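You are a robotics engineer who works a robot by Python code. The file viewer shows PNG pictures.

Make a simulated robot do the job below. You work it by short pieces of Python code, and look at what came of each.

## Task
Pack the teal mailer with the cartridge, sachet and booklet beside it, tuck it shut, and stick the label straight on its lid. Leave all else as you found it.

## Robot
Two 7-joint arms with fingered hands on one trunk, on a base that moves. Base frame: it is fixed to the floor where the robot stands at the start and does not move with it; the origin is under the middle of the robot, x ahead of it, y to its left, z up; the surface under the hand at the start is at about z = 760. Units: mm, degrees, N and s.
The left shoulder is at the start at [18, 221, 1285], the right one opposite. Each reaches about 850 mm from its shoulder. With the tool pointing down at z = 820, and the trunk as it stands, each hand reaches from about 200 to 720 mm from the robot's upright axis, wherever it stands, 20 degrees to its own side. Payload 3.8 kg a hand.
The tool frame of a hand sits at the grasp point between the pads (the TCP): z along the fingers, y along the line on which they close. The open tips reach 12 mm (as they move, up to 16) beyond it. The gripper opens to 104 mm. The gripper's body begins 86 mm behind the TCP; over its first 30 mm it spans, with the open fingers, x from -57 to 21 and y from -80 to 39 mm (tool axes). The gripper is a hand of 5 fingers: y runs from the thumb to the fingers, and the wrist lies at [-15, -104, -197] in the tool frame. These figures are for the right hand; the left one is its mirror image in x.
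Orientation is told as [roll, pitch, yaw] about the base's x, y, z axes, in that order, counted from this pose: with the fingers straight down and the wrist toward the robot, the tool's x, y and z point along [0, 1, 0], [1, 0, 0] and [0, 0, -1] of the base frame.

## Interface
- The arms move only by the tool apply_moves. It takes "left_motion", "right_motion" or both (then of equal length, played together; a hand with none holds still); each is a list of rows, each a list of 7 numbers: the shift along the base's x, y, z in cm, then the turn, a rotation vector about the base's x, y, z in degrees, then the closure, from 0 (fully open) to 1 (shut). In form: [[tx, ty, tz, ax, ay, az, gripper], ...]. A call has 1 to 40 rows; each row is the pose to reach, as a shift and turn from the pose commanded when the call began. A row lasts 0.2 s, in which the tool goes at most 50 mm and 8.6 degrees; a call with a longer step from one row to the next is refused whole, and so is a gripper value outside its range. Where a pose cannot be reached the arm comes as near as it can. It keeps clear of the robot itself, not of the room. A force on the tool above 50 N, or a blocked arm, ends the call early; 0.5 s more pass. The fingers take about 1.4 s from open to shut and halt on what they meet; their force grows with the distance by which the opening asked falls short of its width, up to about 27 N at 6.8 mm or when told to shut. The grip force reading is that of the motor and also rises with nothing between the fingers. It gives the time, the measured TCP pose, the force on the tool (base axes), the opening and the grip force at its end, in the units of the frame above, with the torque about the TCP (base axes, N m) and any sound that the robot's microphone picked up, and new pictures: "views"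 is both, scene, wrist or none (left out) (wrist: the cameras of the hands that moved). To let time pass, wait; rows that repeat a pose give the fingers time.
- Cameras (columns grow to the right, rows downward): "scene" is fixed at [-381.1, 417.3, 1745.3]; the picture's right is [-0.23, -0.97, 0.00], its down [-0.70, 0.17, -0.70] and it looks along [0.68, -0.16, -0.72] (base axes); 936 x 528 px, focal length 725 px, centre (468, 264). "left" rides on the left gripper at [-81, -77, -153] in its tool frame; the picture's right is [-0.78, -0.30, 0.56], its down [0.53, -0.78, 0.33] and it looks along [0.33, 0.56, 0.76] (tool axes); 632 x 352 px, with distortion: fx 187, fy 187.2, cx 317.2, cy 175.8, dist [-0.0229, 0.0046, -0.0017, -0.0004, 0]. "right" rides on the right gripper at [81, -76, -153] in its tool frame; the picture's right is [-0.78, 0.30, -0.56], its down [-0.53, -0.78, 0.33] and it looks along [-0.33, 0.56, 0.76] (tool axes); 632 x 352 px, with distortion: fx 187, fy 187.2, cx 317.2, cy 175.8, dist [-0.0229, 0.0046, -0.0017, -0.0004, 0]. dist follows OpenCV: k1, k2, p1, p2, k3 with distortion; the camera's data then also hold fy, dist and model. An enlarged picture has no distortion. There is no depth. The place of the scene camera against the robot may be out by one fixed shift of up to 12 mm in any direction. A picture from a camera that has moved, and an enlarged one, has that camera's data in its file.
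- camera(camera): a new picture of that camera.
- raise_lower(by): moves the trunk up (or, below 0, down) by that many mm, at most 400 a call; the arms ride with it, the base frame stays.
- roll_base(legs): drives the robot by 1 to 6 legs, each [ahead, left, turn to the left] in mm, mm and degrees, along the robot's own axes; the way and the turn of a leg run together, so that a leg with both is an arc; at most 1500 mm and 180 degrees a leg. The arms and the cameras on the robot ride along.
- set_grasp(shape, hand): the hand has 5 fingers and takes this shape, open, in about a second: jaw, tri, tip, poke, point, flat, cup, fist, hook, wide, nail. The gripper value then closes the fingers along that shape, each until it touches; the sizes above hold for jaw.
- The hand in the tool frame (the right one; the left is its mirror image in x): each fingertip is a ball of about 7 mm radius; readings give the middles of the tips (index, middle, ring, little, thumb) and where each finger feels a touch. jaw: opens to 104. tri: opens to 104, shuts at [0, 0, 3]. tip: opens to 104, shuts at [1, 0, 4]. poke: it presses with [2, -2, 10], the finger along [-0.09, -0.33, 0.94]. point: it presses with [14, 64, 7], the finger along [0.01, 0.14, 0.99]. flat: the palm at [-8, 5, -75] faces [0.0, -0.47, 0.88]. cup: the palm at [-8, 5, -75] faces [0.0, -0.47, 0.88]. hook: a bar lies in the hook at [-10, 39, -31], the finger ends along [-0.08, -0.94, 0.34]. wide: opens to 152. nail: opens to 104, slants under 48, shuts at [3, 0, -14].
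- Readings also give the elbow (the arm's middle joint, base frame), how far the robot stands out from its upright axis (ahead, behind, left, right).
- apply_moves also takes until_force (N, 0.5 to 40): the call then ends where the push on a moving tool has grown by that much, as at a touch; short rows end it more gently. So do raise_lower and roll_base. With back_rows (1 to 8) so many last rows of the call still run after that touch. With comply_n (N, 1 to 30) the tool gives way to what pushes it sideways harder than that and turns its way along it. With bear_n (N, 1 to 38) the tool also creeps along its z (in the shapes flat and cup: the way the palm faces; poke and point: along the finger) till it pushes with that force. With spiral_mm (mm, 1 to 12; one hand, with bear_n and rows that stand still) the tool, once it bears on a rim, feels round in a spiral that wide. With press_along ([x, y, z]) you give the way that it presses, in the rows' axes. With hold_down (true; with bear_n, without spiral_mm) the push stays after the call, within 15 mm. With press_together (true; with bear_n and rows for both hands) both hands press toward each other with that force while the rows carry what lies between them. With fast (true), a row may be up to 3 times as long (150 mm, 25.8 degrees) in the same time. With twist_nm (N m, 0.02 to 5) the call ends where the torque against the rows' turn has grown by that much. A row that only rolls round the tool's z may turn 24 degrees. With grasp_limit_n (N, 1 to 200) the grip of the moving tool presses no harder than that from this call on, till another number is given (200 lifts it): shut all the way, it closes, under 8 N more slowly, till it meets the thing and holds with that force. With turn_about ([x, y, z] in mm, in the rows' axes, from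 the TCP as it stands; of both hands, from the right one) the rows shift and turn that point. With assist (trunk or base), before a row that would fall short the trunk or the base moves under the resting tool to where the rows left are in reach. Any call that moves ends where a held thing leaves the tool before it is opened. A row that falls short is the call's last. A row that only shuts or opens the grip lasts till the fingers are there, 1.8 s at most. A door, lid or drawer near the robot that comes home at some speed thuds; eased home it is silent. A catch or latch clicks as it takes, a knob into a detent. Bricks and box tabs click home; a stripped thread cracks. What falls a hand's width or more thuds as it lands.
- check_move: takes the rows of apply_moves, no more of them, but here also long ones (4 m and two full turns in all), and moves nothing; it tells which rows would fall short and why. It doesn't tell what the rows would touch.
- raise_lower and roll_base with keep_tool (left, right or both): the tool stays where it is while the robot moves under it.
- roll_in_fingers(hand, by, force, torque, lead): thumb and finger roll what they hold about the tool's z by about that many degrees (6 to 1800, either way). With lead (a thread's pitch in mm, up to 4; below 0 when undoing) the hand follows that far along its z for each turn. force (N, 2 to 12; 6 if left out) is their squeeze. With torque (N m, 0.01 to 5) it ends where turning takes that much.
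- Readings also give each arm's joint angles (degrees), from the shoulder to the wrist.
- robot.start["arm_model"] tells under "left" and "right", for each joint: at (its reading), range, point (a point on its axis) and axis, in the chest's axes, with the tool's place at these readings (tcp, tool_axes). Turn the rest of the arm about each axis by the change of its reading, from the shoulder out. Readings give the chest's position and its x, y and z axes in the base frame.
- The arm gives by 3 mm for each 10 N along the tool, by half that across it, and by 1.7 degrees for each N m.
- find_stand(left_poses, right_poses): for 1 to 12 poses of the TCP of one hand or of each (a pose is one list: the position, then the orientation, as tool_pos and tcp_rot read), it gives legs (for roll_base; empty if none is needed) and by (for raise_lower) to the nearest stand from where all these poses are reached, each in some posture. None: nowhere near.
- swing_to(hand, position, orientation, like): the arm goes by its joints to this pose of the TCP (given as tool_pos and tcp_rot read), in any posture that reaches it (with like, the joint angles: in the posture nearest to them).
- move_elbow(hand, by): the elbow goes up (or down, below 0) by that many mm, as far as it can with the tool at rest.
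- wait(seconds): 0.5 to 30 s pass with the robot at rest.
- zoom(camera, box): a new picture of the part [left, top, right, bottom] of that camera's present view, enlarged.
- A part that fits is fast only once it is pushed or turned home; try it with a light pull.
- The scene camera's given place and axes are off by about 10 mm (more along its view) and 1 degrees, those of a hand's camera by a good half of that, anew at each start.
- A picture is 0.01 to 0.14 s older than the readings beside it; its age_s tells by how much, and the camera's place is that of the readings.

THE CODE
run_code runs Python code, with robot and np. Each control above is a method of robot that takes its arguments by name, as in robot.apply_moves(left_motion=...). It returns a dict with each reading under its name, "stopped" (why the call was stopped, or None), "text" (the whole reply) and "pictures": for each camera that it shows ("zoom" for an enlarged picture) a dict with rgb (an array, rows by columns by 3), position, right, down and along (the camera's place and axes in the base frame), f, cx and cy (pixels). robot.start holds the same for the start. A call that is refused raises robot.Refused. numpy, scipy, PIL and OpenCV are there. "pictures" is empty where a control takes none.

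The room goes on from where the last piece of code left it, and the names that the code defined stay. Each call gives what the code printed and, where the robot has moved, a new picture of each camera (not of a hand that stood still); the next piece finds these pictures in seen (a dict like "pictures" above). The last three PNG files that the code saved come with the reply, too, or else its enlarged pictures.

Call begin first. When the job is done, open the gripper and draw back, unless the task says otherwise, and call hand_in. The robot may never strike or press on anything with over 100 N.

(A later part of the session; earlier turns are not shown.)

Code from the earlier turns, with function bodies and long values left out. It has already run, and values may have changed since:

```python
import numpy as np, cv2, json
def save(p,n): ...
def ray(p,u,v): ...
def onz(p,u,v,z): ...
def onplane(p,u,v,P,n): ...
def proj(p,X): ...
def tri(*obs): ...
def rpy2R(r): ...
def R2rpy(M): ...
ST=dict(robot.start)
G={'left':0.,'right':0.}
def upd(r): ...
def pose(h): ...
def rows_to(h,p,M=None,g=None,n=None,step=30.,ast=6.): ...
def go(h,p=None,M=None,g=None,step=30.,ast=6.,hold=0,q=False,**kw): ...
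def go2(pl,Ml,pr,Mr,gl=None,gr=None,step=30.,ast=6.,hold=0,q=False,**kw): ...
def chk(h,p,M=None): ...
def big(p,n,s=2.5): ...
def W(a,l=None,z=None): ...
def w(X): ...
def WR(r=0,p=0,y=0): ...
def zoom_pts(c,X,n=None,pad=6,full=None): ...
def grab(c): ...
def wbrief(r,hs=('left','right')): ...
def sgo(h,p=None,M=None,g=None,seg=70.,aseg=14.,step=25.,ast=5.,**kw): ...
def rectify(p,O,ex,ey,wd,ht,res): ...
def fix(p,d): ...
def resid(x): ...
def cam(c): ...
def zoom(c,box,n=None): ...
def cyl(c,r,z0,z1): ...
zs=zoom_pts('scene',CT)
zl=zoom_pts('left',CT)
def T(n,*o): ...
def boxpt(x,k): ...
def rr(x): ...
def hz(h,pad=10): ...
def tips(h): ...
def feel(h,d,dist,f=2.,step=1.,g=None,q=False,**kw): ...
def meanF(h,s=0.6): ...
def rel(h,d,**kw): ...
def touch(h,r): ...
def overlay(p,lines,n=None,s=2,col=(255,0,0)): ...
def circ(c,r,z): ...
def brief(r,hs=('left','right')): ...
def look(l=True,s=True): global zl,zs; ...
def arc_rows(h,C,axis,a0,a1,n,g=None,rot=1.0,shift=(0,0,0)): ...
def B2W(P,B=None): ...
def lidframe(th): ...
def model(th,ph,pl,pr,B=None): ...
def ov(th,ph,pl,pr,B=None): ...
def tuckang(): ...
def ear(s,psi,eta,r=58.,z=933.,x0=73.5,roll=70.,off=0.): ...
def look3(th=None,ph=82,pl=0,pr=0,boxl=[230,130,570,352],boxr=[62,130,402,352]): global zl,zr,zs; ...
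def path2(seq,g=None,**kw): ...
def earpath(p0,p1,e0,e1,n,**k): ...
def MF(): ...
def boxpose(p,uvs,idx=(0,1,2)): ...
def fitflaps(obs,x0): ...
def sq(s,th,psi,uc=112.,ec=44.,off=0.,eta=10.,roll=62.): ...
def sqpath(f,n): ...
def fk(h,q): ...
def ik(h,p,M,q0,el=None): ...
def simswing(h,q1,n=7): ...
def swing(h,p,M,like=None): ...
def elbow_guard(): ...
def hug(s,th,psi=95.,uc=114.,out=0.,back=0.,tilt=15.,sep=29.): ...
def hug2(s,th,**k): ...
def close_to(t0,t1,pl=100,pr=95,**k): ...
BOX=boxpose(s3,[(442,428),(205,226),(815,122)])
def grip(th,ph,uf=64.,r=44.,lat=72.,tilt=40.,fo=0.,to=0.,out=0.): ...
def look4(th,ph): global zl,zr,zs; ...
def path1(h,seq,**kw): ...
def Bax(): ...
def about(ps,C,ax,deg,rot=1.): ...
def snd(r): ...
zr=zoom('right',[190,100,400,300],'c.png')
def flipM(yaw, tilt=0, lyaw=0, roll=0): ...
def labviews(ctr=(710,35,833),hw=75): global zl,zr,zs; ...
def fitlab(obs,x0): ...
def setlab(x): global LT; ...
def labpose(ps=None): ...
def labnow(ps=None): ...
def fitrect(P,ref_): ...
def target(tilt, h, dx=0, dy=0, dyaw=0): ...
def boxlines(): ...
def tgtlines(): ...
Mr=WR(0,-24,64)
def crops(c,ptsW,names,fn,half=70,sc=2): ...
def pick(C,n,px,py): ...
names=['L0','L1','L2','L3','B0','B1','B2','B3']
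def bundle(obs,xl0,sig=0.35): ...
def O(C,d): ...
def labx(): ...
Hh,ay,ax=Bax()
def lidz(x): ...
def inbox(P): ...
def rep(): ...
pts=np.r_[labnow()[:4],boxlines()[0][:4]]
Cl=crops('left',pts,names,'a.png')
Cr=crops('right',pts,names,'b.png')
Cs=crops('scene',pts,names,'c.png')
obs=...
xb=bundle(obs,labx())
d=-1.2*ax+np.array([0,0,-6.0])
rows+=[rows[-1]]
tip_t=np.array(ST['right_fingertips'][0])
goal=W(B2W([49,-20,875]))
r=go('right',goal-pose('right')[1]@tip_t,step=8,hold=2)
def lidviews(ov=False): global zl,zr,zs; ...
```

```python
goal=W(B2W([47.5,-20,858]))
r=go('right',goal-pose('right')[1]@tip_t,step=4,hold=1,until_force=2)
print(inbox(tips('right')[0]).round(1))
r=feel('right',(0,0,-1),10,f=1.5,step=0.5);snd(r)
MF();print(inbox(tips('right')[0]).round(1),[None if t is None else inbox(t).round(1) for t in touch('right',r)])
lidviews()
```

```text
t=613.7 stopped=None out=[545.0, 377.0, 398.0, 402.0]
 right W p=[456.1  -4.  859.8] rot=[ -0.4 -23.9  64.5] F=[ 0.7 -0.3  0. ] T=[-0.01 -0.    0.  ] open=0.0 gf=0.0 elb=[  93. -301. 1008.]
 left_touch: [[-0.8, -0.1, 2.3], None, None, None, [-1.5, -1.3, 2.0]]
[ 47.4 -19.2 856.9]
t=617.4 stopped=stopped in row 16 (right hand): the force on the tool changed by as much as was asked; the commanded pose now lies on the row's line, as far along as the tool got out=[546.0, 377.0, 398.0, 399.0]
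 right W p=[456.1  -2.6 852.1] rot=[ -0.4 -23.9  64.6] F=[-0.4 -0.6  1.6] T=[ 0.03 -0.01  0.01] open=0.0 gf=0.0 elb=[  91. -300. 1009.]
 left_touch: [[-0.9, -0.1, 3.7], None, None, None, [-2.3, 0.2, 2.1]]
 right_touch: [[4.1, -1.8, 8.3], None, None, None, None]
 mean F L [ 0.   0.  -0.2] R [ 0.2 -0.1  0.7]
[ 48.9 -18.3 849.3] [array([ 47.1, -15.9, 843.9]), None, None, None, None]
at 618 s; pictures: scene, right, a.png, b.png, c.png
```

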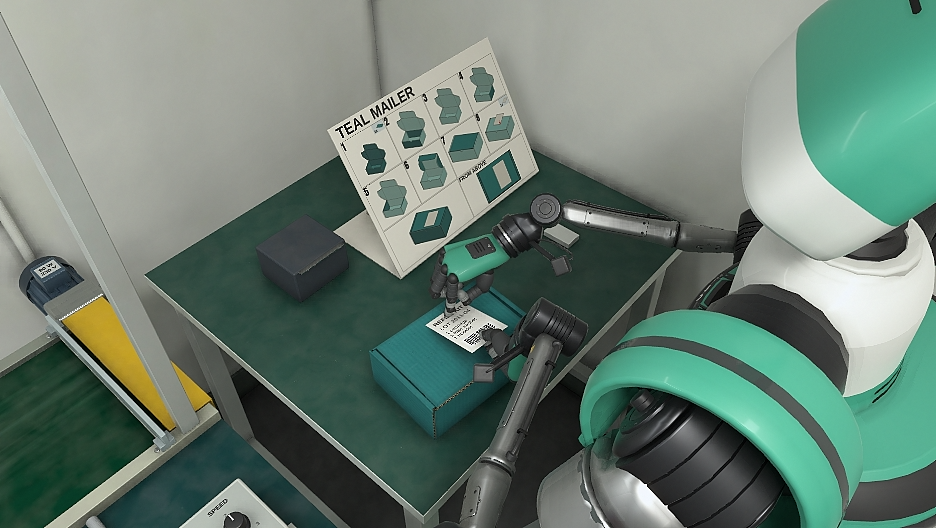

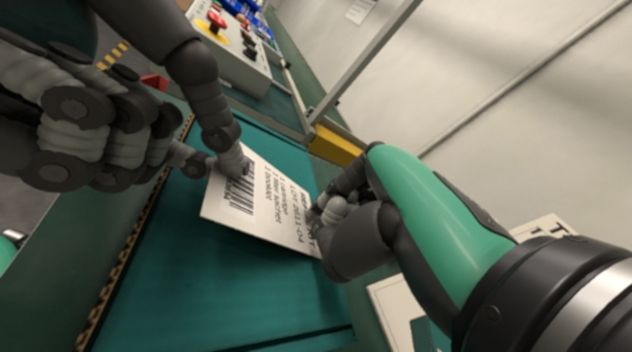

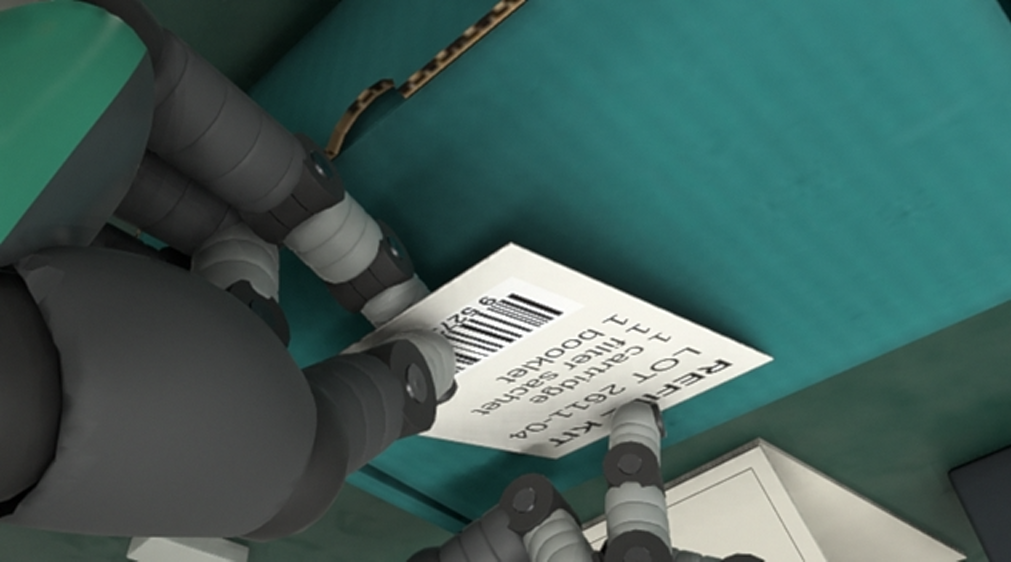

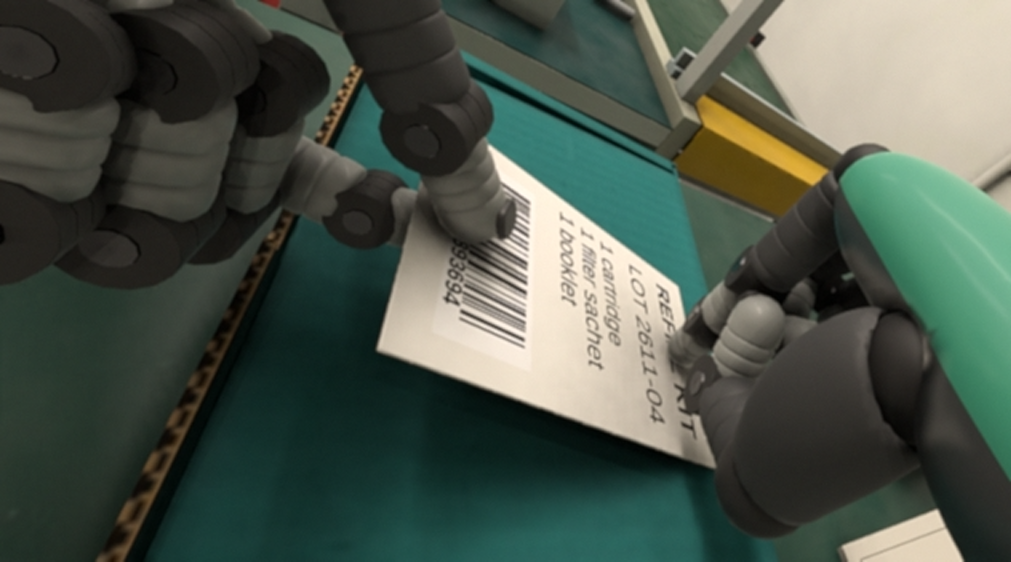

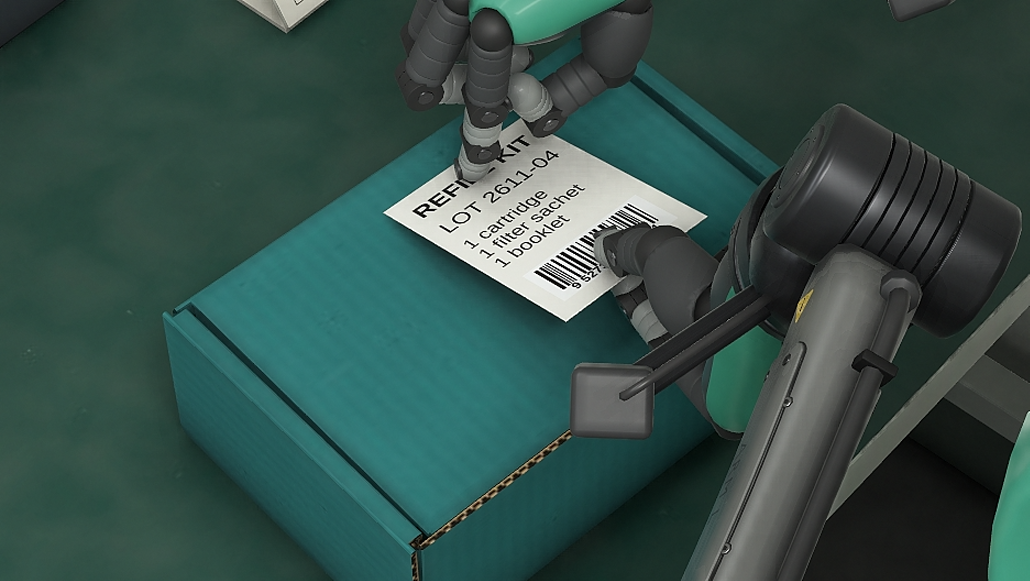

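```python
r=upd(robot.apply_moves(right_motion=[[0,0,0,0,0,0,0.]]*6,bear_n=3,hold_down=True,press_along=[0,0,-1]));brief(r,('right',));snd(r)
MF();print(inbox(tips('right')[0]).round(1))
yv=pose('left')[1][:,1]
rows=[]
for g in (0.97,0.94,0.91,0.88,0.88,0.88):
    rows.append(list(-yv*(1-g)*103/2*0.6/10)+[0,0,0,g])
r=upd(robot.apply_moves(left_motion=rows));G['left']=0.88;brief(r);snd(r)
MF();print(inbox(tips('left')[[0,4]]).round(1),inbox(tips('right')[0]).round(1))
lidviews()
```

```text
t=619.5 stopped=None out=[546.0, 377.0, 398.0, 399.0]
 right W p=[457.8  -3.3 852.9] rot=[ -0.4 -24.1  64.4] F=[-0.4  0.2  2.3] T=[ 0.05  0.03 -0.03] open=0.0 gf=0.0 elb=[  88. -299. 1007.]
 left_touch: [[-2.3, -0.2, 2.1], None, None, None, [-2.0, -0.1, 1.7]]
 right_touch: [[4.2, -2.5, 8.0], None, None, None, None]
 mean F L [ 0.5  0.1 -0.2] R [0.  0.5 3.1]
[ 51.5 -15.8 851.4]
t=622.3 stopped=None out=[546.0, 377.0, 398.0, 398.0]
 left W p=[368.   10.5 873.9] rot=[  17.3   67.5 -178.5] F=[-0.4  0.8 -0.1] T=[-0.01 -0.02  0.01] open=11.8 gf=0.2 elb=[ 118.  362. 1028.]
 right W p=[458.1  -3.4 852.7] rot=[ -0.4 -24.1  64.4] F=[ 0.4 -0.9  3.2] T=[ 0.03 -0.01 -0.04] open=0.0 gf=0.1 elb=[  88. -299. 1007.]
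 left_touch: [[-0.8, 4.0, 2.9], None, None, None, None]
 right_touch: [[3.9, 0.4, 9.2], None, None, None, None]
 mean F L [-0.4  0.1 -0. ] R [0.2 0.  2.7]
[[-38.7 -16.7 864.4]
 [-32.1 -16.1 883.2]] [ 51.1 -16.5 850.2]
at 623 s; pictures: scene, left, a.png, b.png, c.png
```

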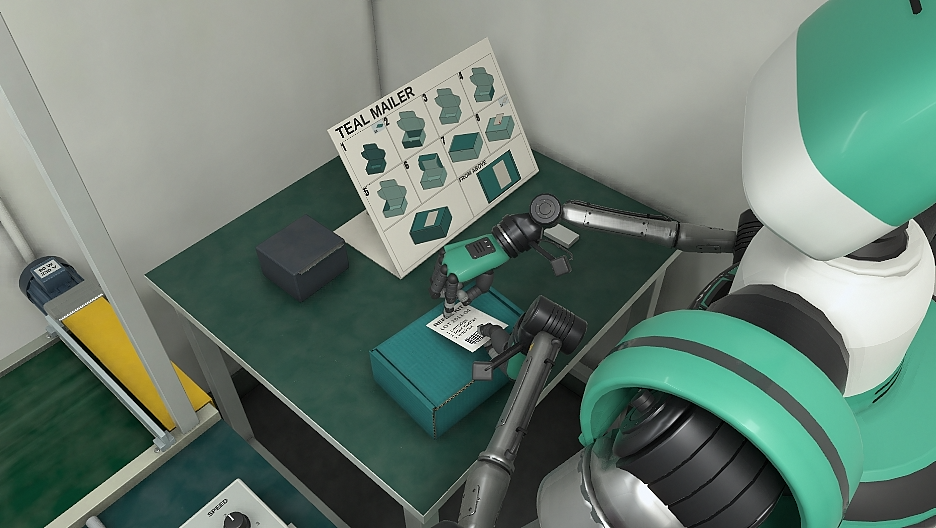

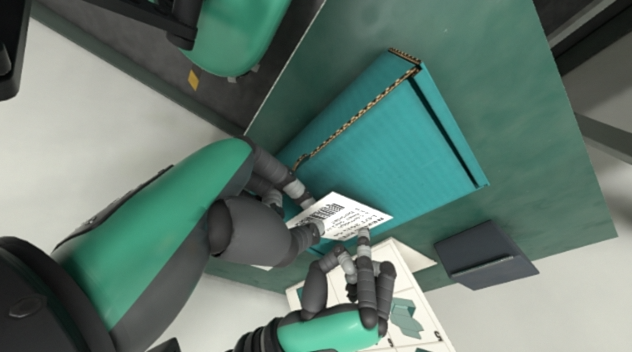

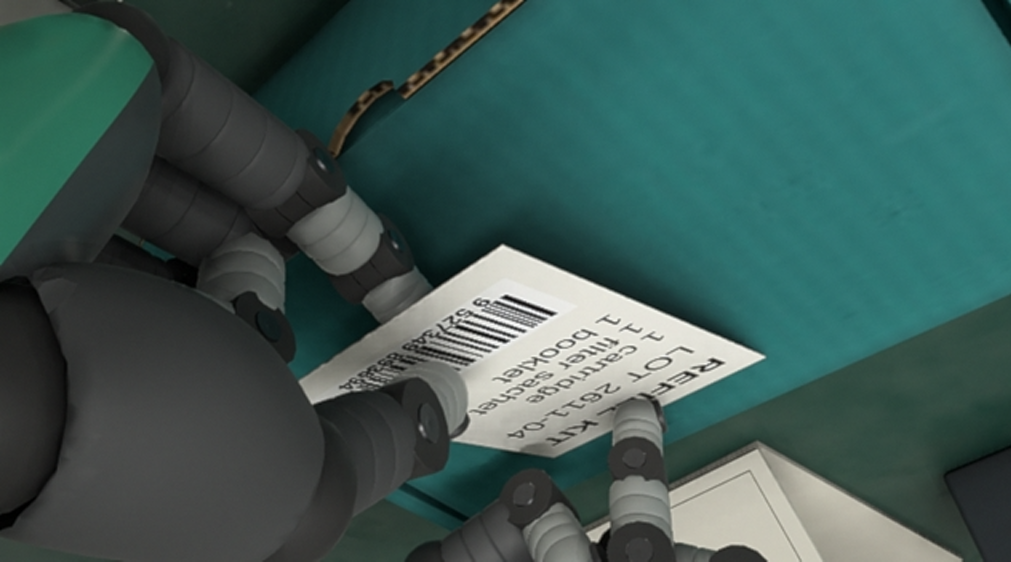

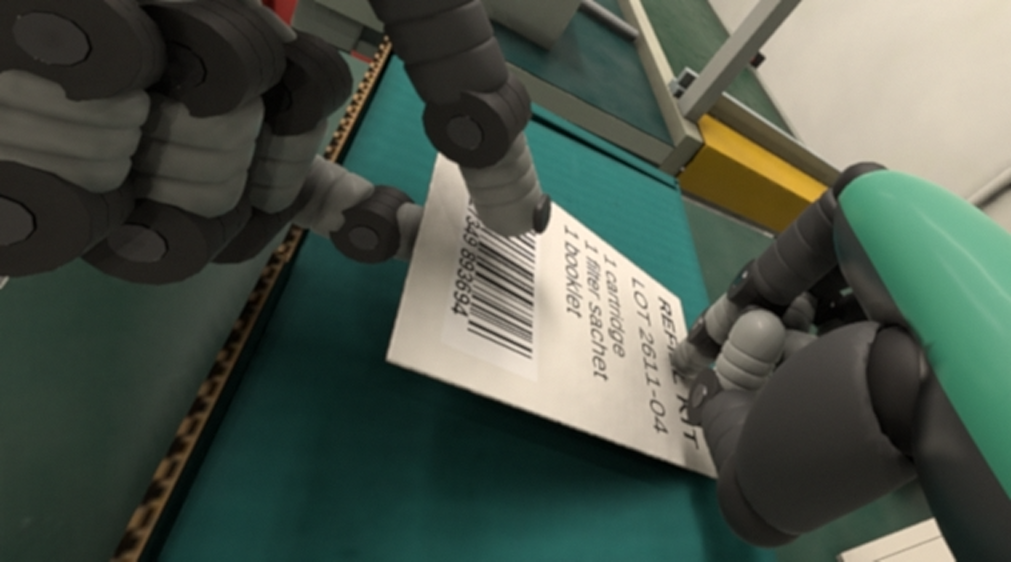

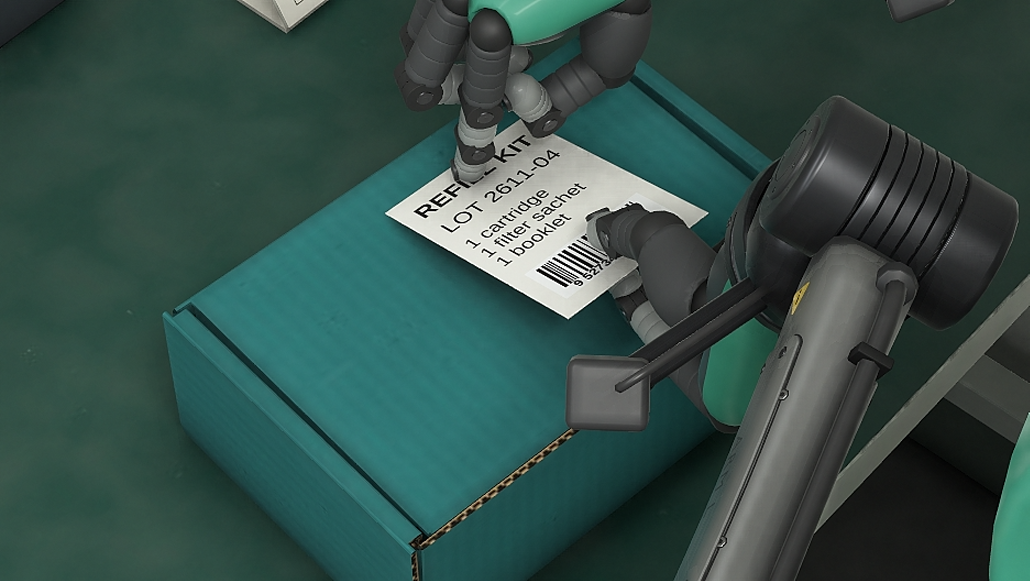

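```python
rows=[]
for s_ in np.arange(1,35,1.):
    d=-ax*s_+np.array([0,0,-min(s_*0.3,7.)])
    rows.append(list(d/10)+[0,0,0,0.88])
r=upd(robot.apply_moves(left_motion=rows,until_force=2.5));brief(r);snd(r)
MF();print(inbox(tips('left')[[0,4]]).round(1),inbox(tips('right')[0]).round(1))
def lidviews2():
    global zl,zr,zs
    X=W(boxlines()[0]);Tg=W(tgtlines()[0])
    zs=zoom_pts('scene',X);zr=zoom_pts('right',Tg,pad=35);zl=zoom_pts('left',Tg,pad=35)
    if zl is not None: overlay(zl,[],'a.png',1.6)
    if zr is not None: overlay(zr,[],'b.png',1.6)
    overlay(zs,[],'c.png',1.1)
lidviews2()
```

```text
t=630.0 stopped=None out=[546.0, 377.0, 405.0, 397.0]
 left W p=[333.7  15.1 867.3] rot=[  17.3   67.5 -178.5] F=[-0.   0.1  0. ] T=[-0.03  0.01  0.02] open=13.3 gf=0.1 elb=[ 103.  371. 1023.]
 right W p=[457.6  -3.6 849.7] rot=[ -0.4 -24.1  64.3] F=[0.1 0.5 2.5] T=[ 0.02 -0.01  0.  ] open=0.0 gf=0.0 elb=[  92. -296. 1007.]
 right_touch: [[4.0, 1.7, 9.9], None, None, None, None]
 mean F L [ 0.2 -0.1 -0.1] R [-0.   1.3  3. ]
[[-74.6 -18.  853.7]
 [-64.9 -16.8 880.5]] [ 50.3 -19.  846.6]
at 631 s; pictures: scene, right, left, a.png, b.png, c.png
```

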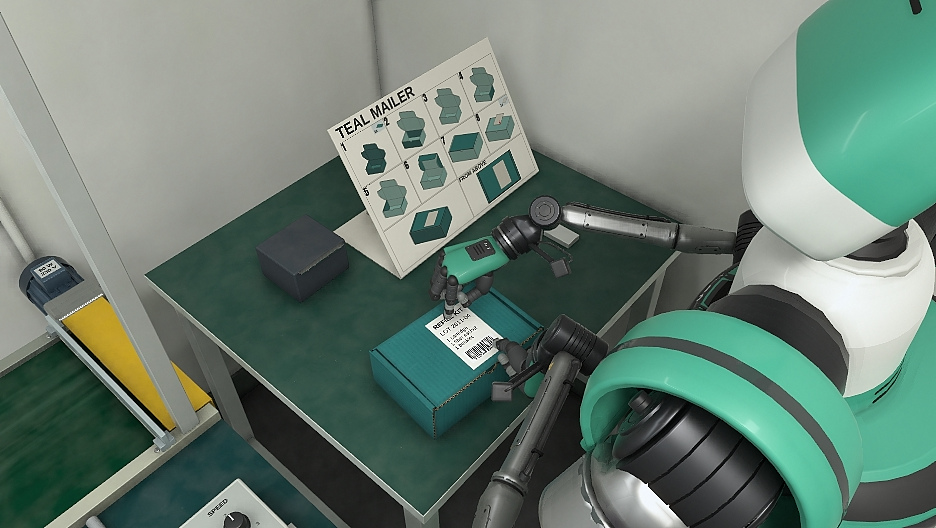

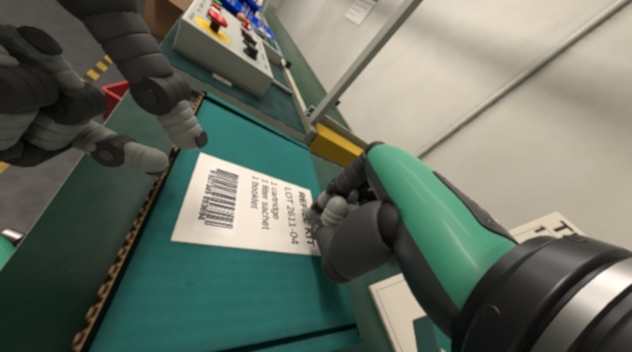

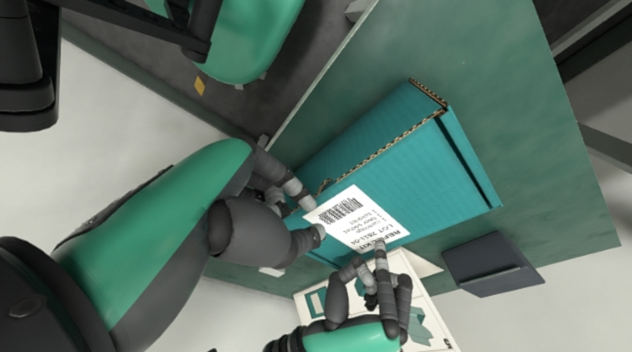

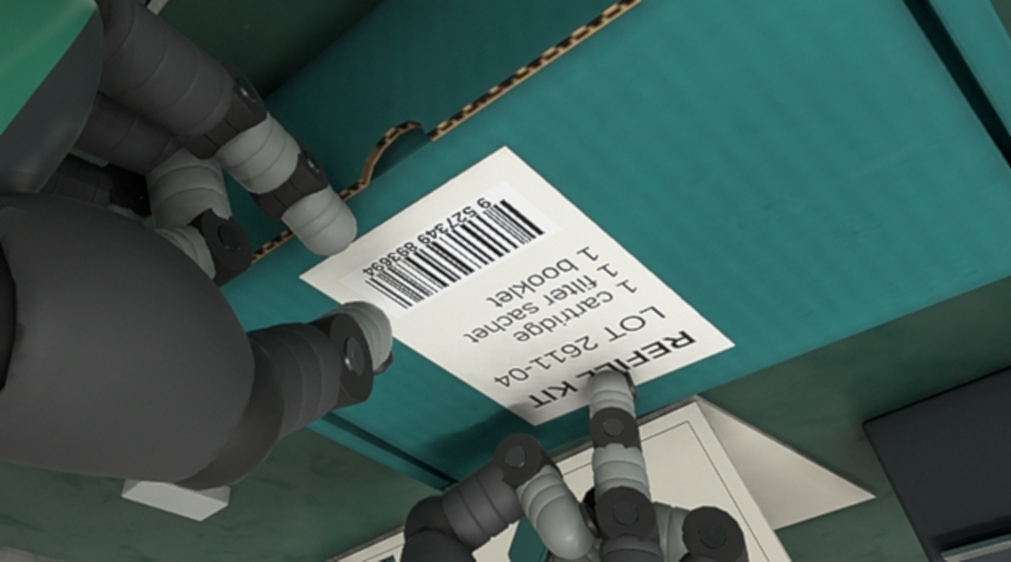

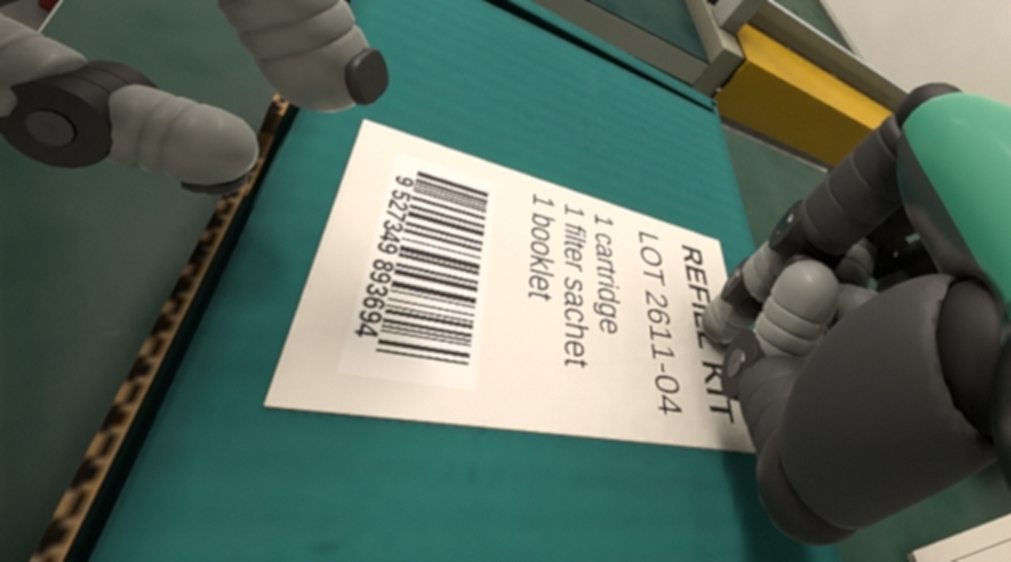

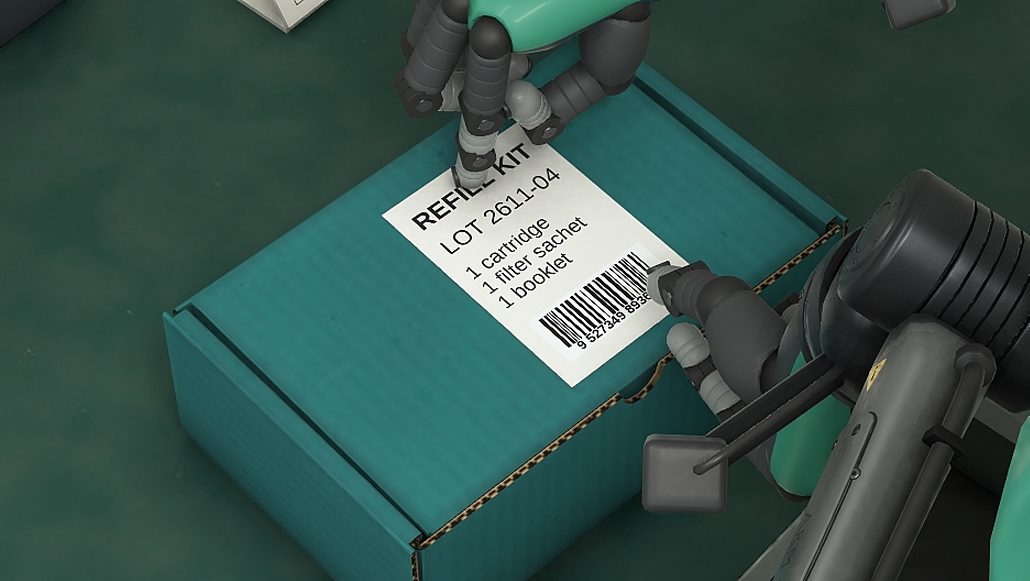

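```python
r=rel('left',(-8,10,45),step=12)
r=sgo('left',W(380,190,950),step=20)
print(ST['left_joint angles'])
pts=np.r_[tgtlines()[0][:4],boxlines()[0][:4]]
Cl=crops('left',pts,names,'a.png');Cr=crops('right',pts,names,'b.png');Cs=crops('scene',pts,names,'c.png')
```

```text
t=631.9 stopped=None out=[546.0, 377.0, 418.0, 397.0]
 left W p=[326.3  25.7 912.7] rot=[  17.4   67.5 -178.5] F=[-0.8 -0.2 -0.5] T=[-0.02 -0.01 -0.04] open=13.3 gf=0.1 elb=[ 106.  381. 1033.]
 right_touch: [[3.7, -0.7, 7.2], None, None, None, None]
t=635.4 stopped=None out=[546.0, 377.0, 550.0, 398.0]
 left W p=[380.1 186.7 949.3] rot=[  17.5   67.5 -178.5] F=[0.6 0.  0.1] T=[-0.01  0.01  0.01] open=13.3 gf=0.0 elb=[  61.  501. 1145.]
 right_touch: [[2.1, 1.4, 8.5], None, None, None, None]
[28.4, 66.0, -53.5, 135.1, 36.8, -63.4, -126.2]
at 635 s; pictures: scene, left, a.png, b.png, c.png
```

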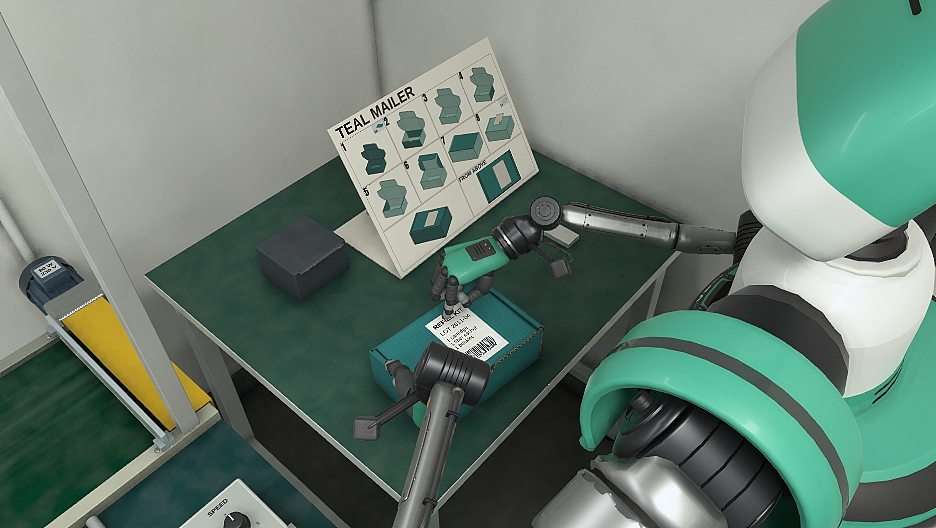

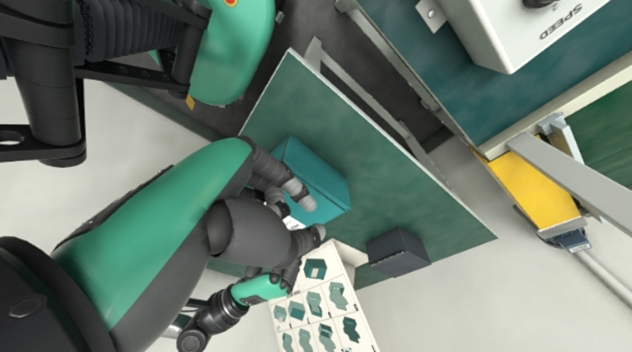

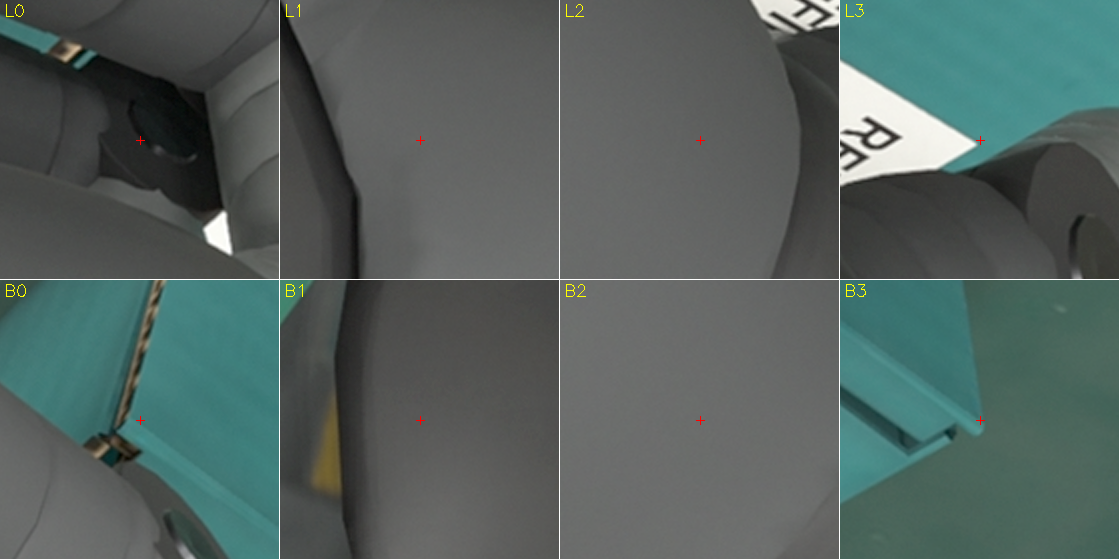

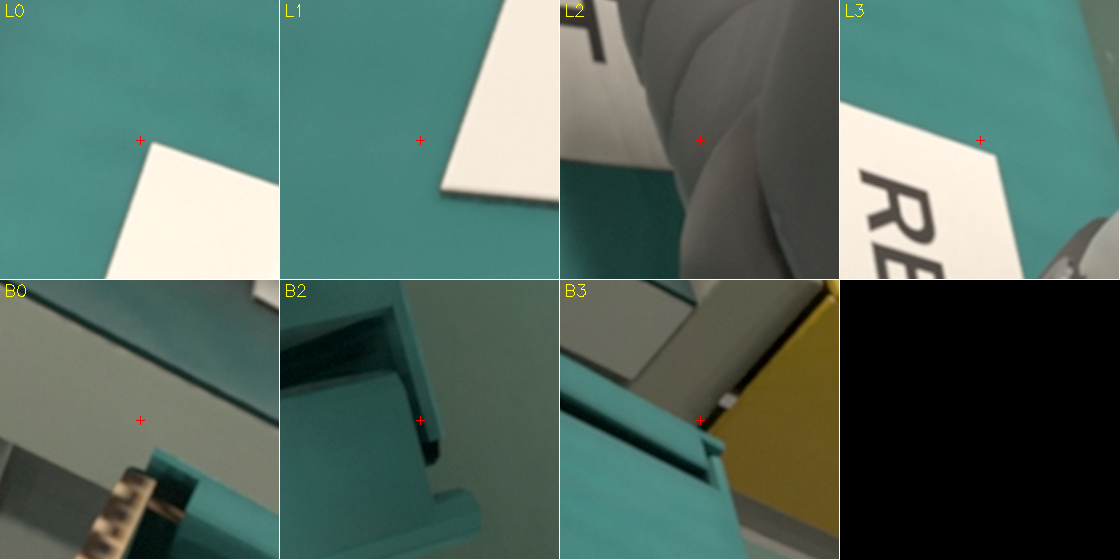

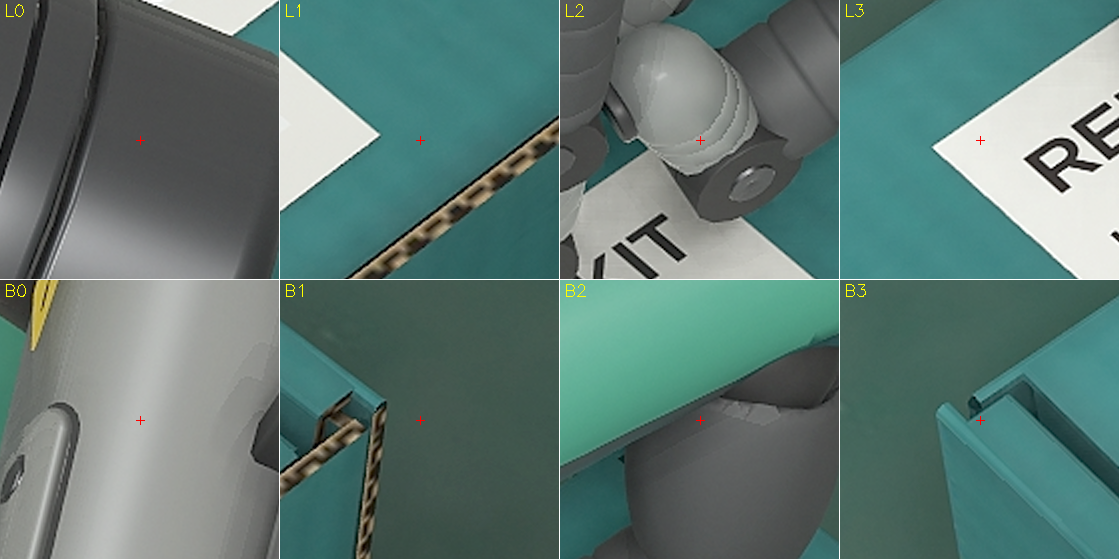

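```python
obs=O(Cl,dict(L3=(979,143),B0=(127,423),B3=(981,432)))+O(Cr,dict(L0=(151,142),L1=(441,189),L3=(996,155),B0=(155,450),B2=(477,503),B3=(722,446)))+O(Cs,dict(L1=(380,135),L3=(932,147),B1=(384,403),B3=(942,406)))
x0=np.r_[B2W([0,-20,839]),0,-2.5,BOX['yaw']]
xf=bundle(obs,x0)
```

```text
res mm [ 0.1 -0.1  0.   0.1 -0.1  0.   0.   0.  -0.   0.  -0.2 -0.1  0.  -0.   0.1 -0.   0.1  0.1 -0.  -0.   0.1 -0.3  0.   0.1 -0.1  0.2]
box [410.2  21.   -7.6  76.4 117.6 841.7] label half [57.6 38.1]
left [ 3.  -0.9 -1.8  0.1  0.2  0.2]
right [-2.   1.6 -0.  -0.   0.   0.1]
scene [-2.5 -1.9  1.7 -0.1  0.  -0.1]
label in box frame [[-59.3, 19.9, 838.9], [-58.6, -56.2, 837.1], [56.6, -55.1, 840.0], [55.8, 21.1, 841.8]] rpy [ 1.4 -1.5  0.6]
sd yaw 0.34
at 635 s; pictures: none, as the robot has not moved
```

```python
def dab(x_,y_,f=7):
    goal=W(B2W([x_,y_,lidz(x_)+7+7]))
    go('right',goal-Mr@tip_t,Mr,step=12,q=True)
    feel('right',(0,0,-1),14,f=1.5,step=1.4,q=True)
    r=upd(robot.apply_moves(right_motion=[[0,0,0,0,0,0,0.]]*7,bear_n=f,press_along=[0,0,-1]));snd(r)
    t=touch('right',r)
    print((x_,y_),'F',w(r.get('right_mean force',r['right_wrist_force'])),'touch',[inbox(k).round(1).tolist() for k in t if k is not None],r['stopped'])
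    rel('right',(0,0,11),step=6,q=True);elbow_guard()
r=upd(robot.apply_moves(right_motion=[[0,0,0,0,0,0,0.]]*7,bear_n=7,press_along=[0,0,-1]));brief(r,('right',));snd(r)
rel('right',(0,0,11),step=5)
for x_,y_ in ((22,-19),(-1,-19),(-24,-19),(-47,-19)): dab(x_,y_)
lidviews2()
```

```text
t=637.0 stopped=None out=[546.0, 377.0, 550.0, 397.0]
 right W p=[457.1  -3.4 847.6] rot=[ -0.4 -24.2  64.5] F=[-2.2 -2.1  7.7] T=[0.04 0.01 0.02] open=0.0 gf=0.1 elb=[  91. -297. 1006.]
 right_touch: [[3.2, 4.5, 10.4], None, None, None, None]
t=638.1 stopped=None out=[546.0, 377.0, 550.0, 399.0]
 right W p=[457.5  -2.7 853.6] rot=[ -0.6 -23.9  64.6] F=[-0.7 -0.4  0.6] T=[ 0.01 -0.01  0.02] open=0.0 gf=0.1 elb=[  91. -294. 1007.]
(22, -19) F [-0.5 -0.4  5.5] touch [[22.4, -14.5, 839.2]] None
(-1, -19) F [-0.6 -0.4  5.6] touch [[-0.5, -12.4, 838.0]] None
(-24, -19) F [0.7 1.4 6.2] touch [[-20.4, -11.6, 838.0]] None
(-47, -19) F [-1.1 -1.6  6.2] touch [[-46.9, -9.5, 836.4]] None
at 662 s; pictures: scene, right, a.png, b.png, c.png
```

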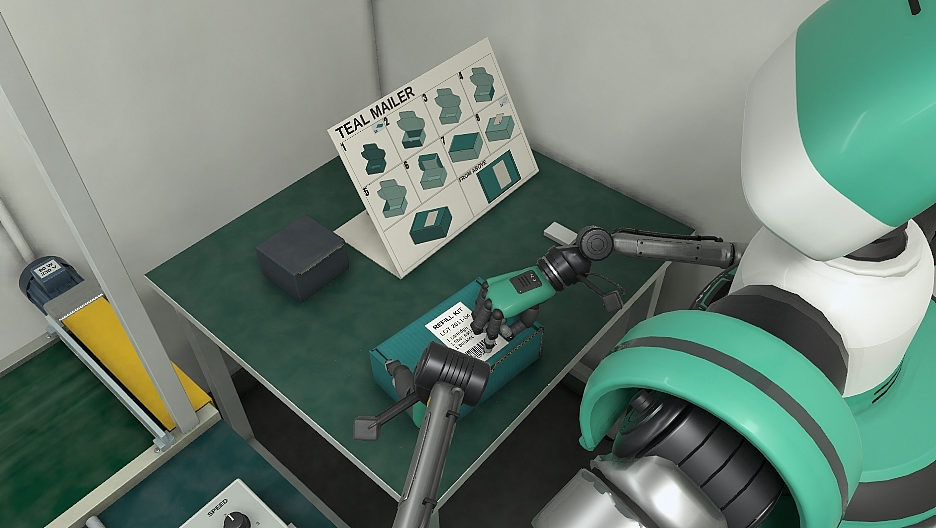

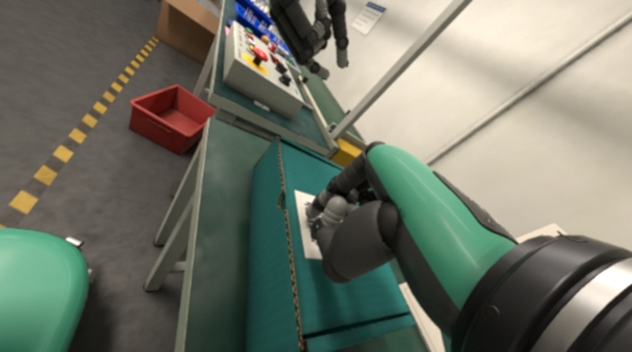

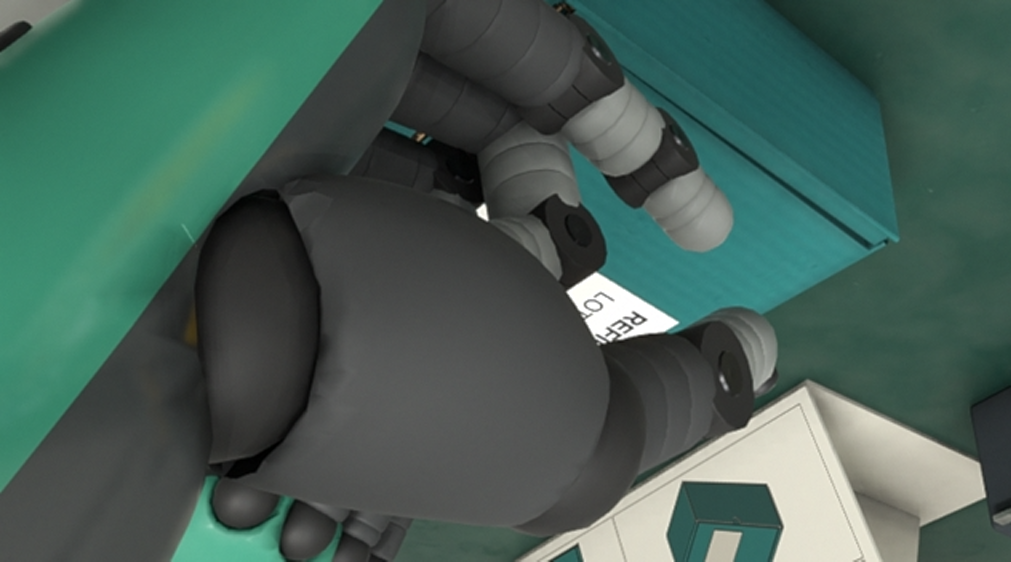

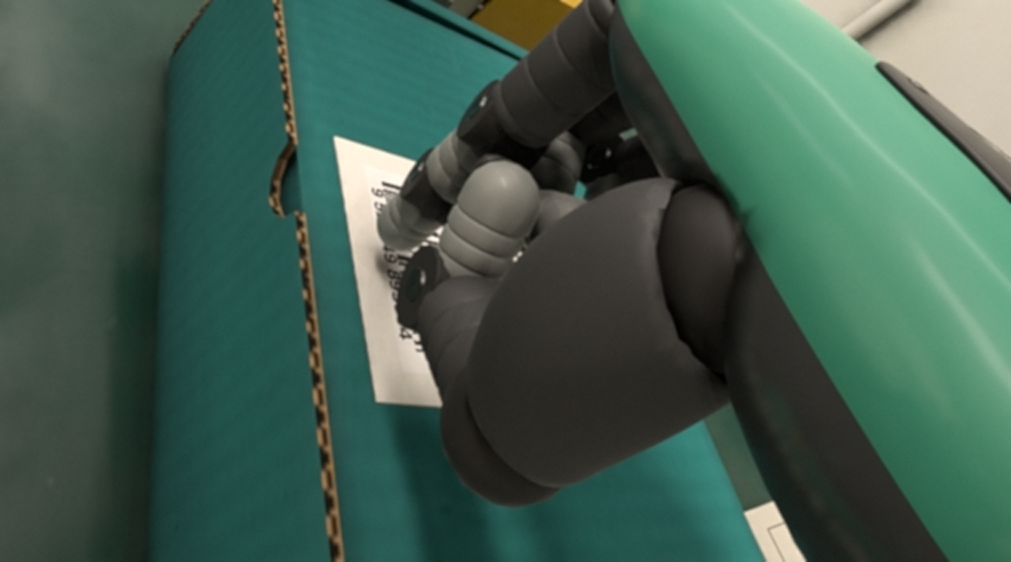

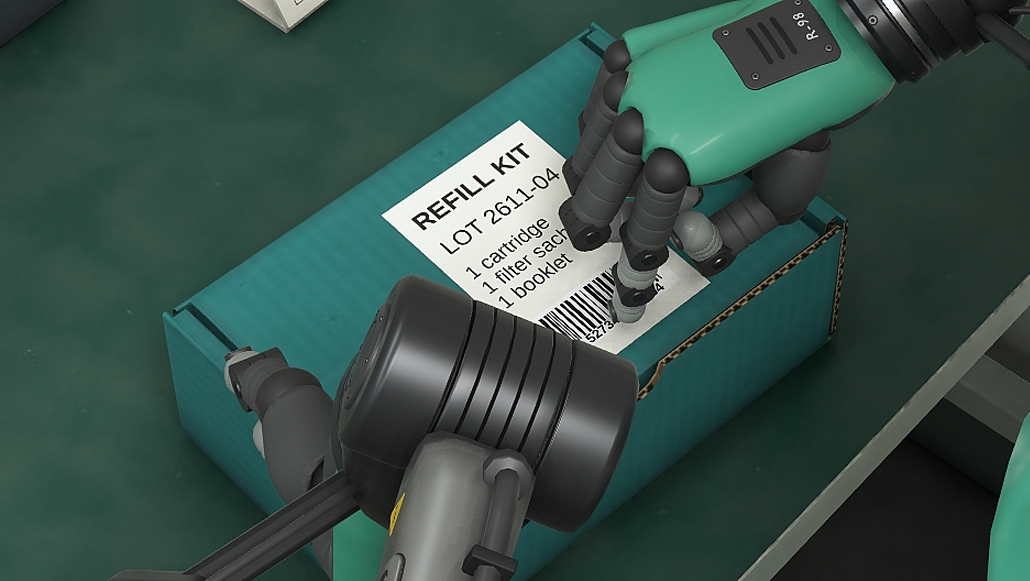

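```python
for x_,y_ in ((-49,-52),(-17,-52),(15,-52),(46,-52),(46,4),(15,4),(-17,4),(-49,4)): dab(x_,y_,8)
print(ST['stands out'],w(ST['right_elbow']))
r=rel('right',(0,-20,50),step=15)
r=sgo('right',W(420,-130,950),WR(5,-30,35),seg=40,aseg=10,step=20)
lidviews2()
```

```text
(-49, -52) F [0.9 1.2 6.8] touch [[-46.4, -43.5, 835.6]] None
(-17, -52) F [-1.4 -1.7  7.2] touch [[-16.6, -43.0, 838.2]] None
(15, -52) F [-1.1 -0.8  6.7] touch [[14.2, -45.1, 840.4]] None
(46, -52) F [-0.7 -0.6  6.5] touch [[48.7, -45.0, 839.7]] None
(46, 4) F [0.1 0.6 6.8] touch [[48.8, 13.0, 840.3]] None
(15, 4) F [-0.7 -0.1  6.5] touch [[17.8, 12.2, 839.0]] None
(-17, 4) F [-0.1  1.3  7. ] touch [[-15.7, 14.2, 839.5]] None
(-49, 4) F [-0.9 -0.8  6.6] touch [[-47.8, 12.4, 836.6]] None
[452.0, 377.0, 550.0, 423.0] [  28.6 -323.1  999.3]
t=711.2 stopped=None out=[452.0, 377.0, 550.0, 445.0]
 right W p=[364.   11.9 900.6] rot=[ -0.  -24.   63.8] F=[ 0.2  0.6 -0.3] T=[ 0.02 -0.01 -0.01] open=0.0 gf=0.1 elb=[  33. -344. 1010.]
t=715.4 stopped=None out=[494.0, 377.0, 550.0, 485.0]
 right W p=[ 419.3 -131.1  950.2] rot=[  5.  -30.   34.9] F=[-0.2  0.5  0.5] T=[-0.01 -0.02 -0.02] open=0.0 gf=0.1 elb=[ -22. -384. 1035.]
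at 715 s; pictures: scene, right, a.png, b.png, c.png
```

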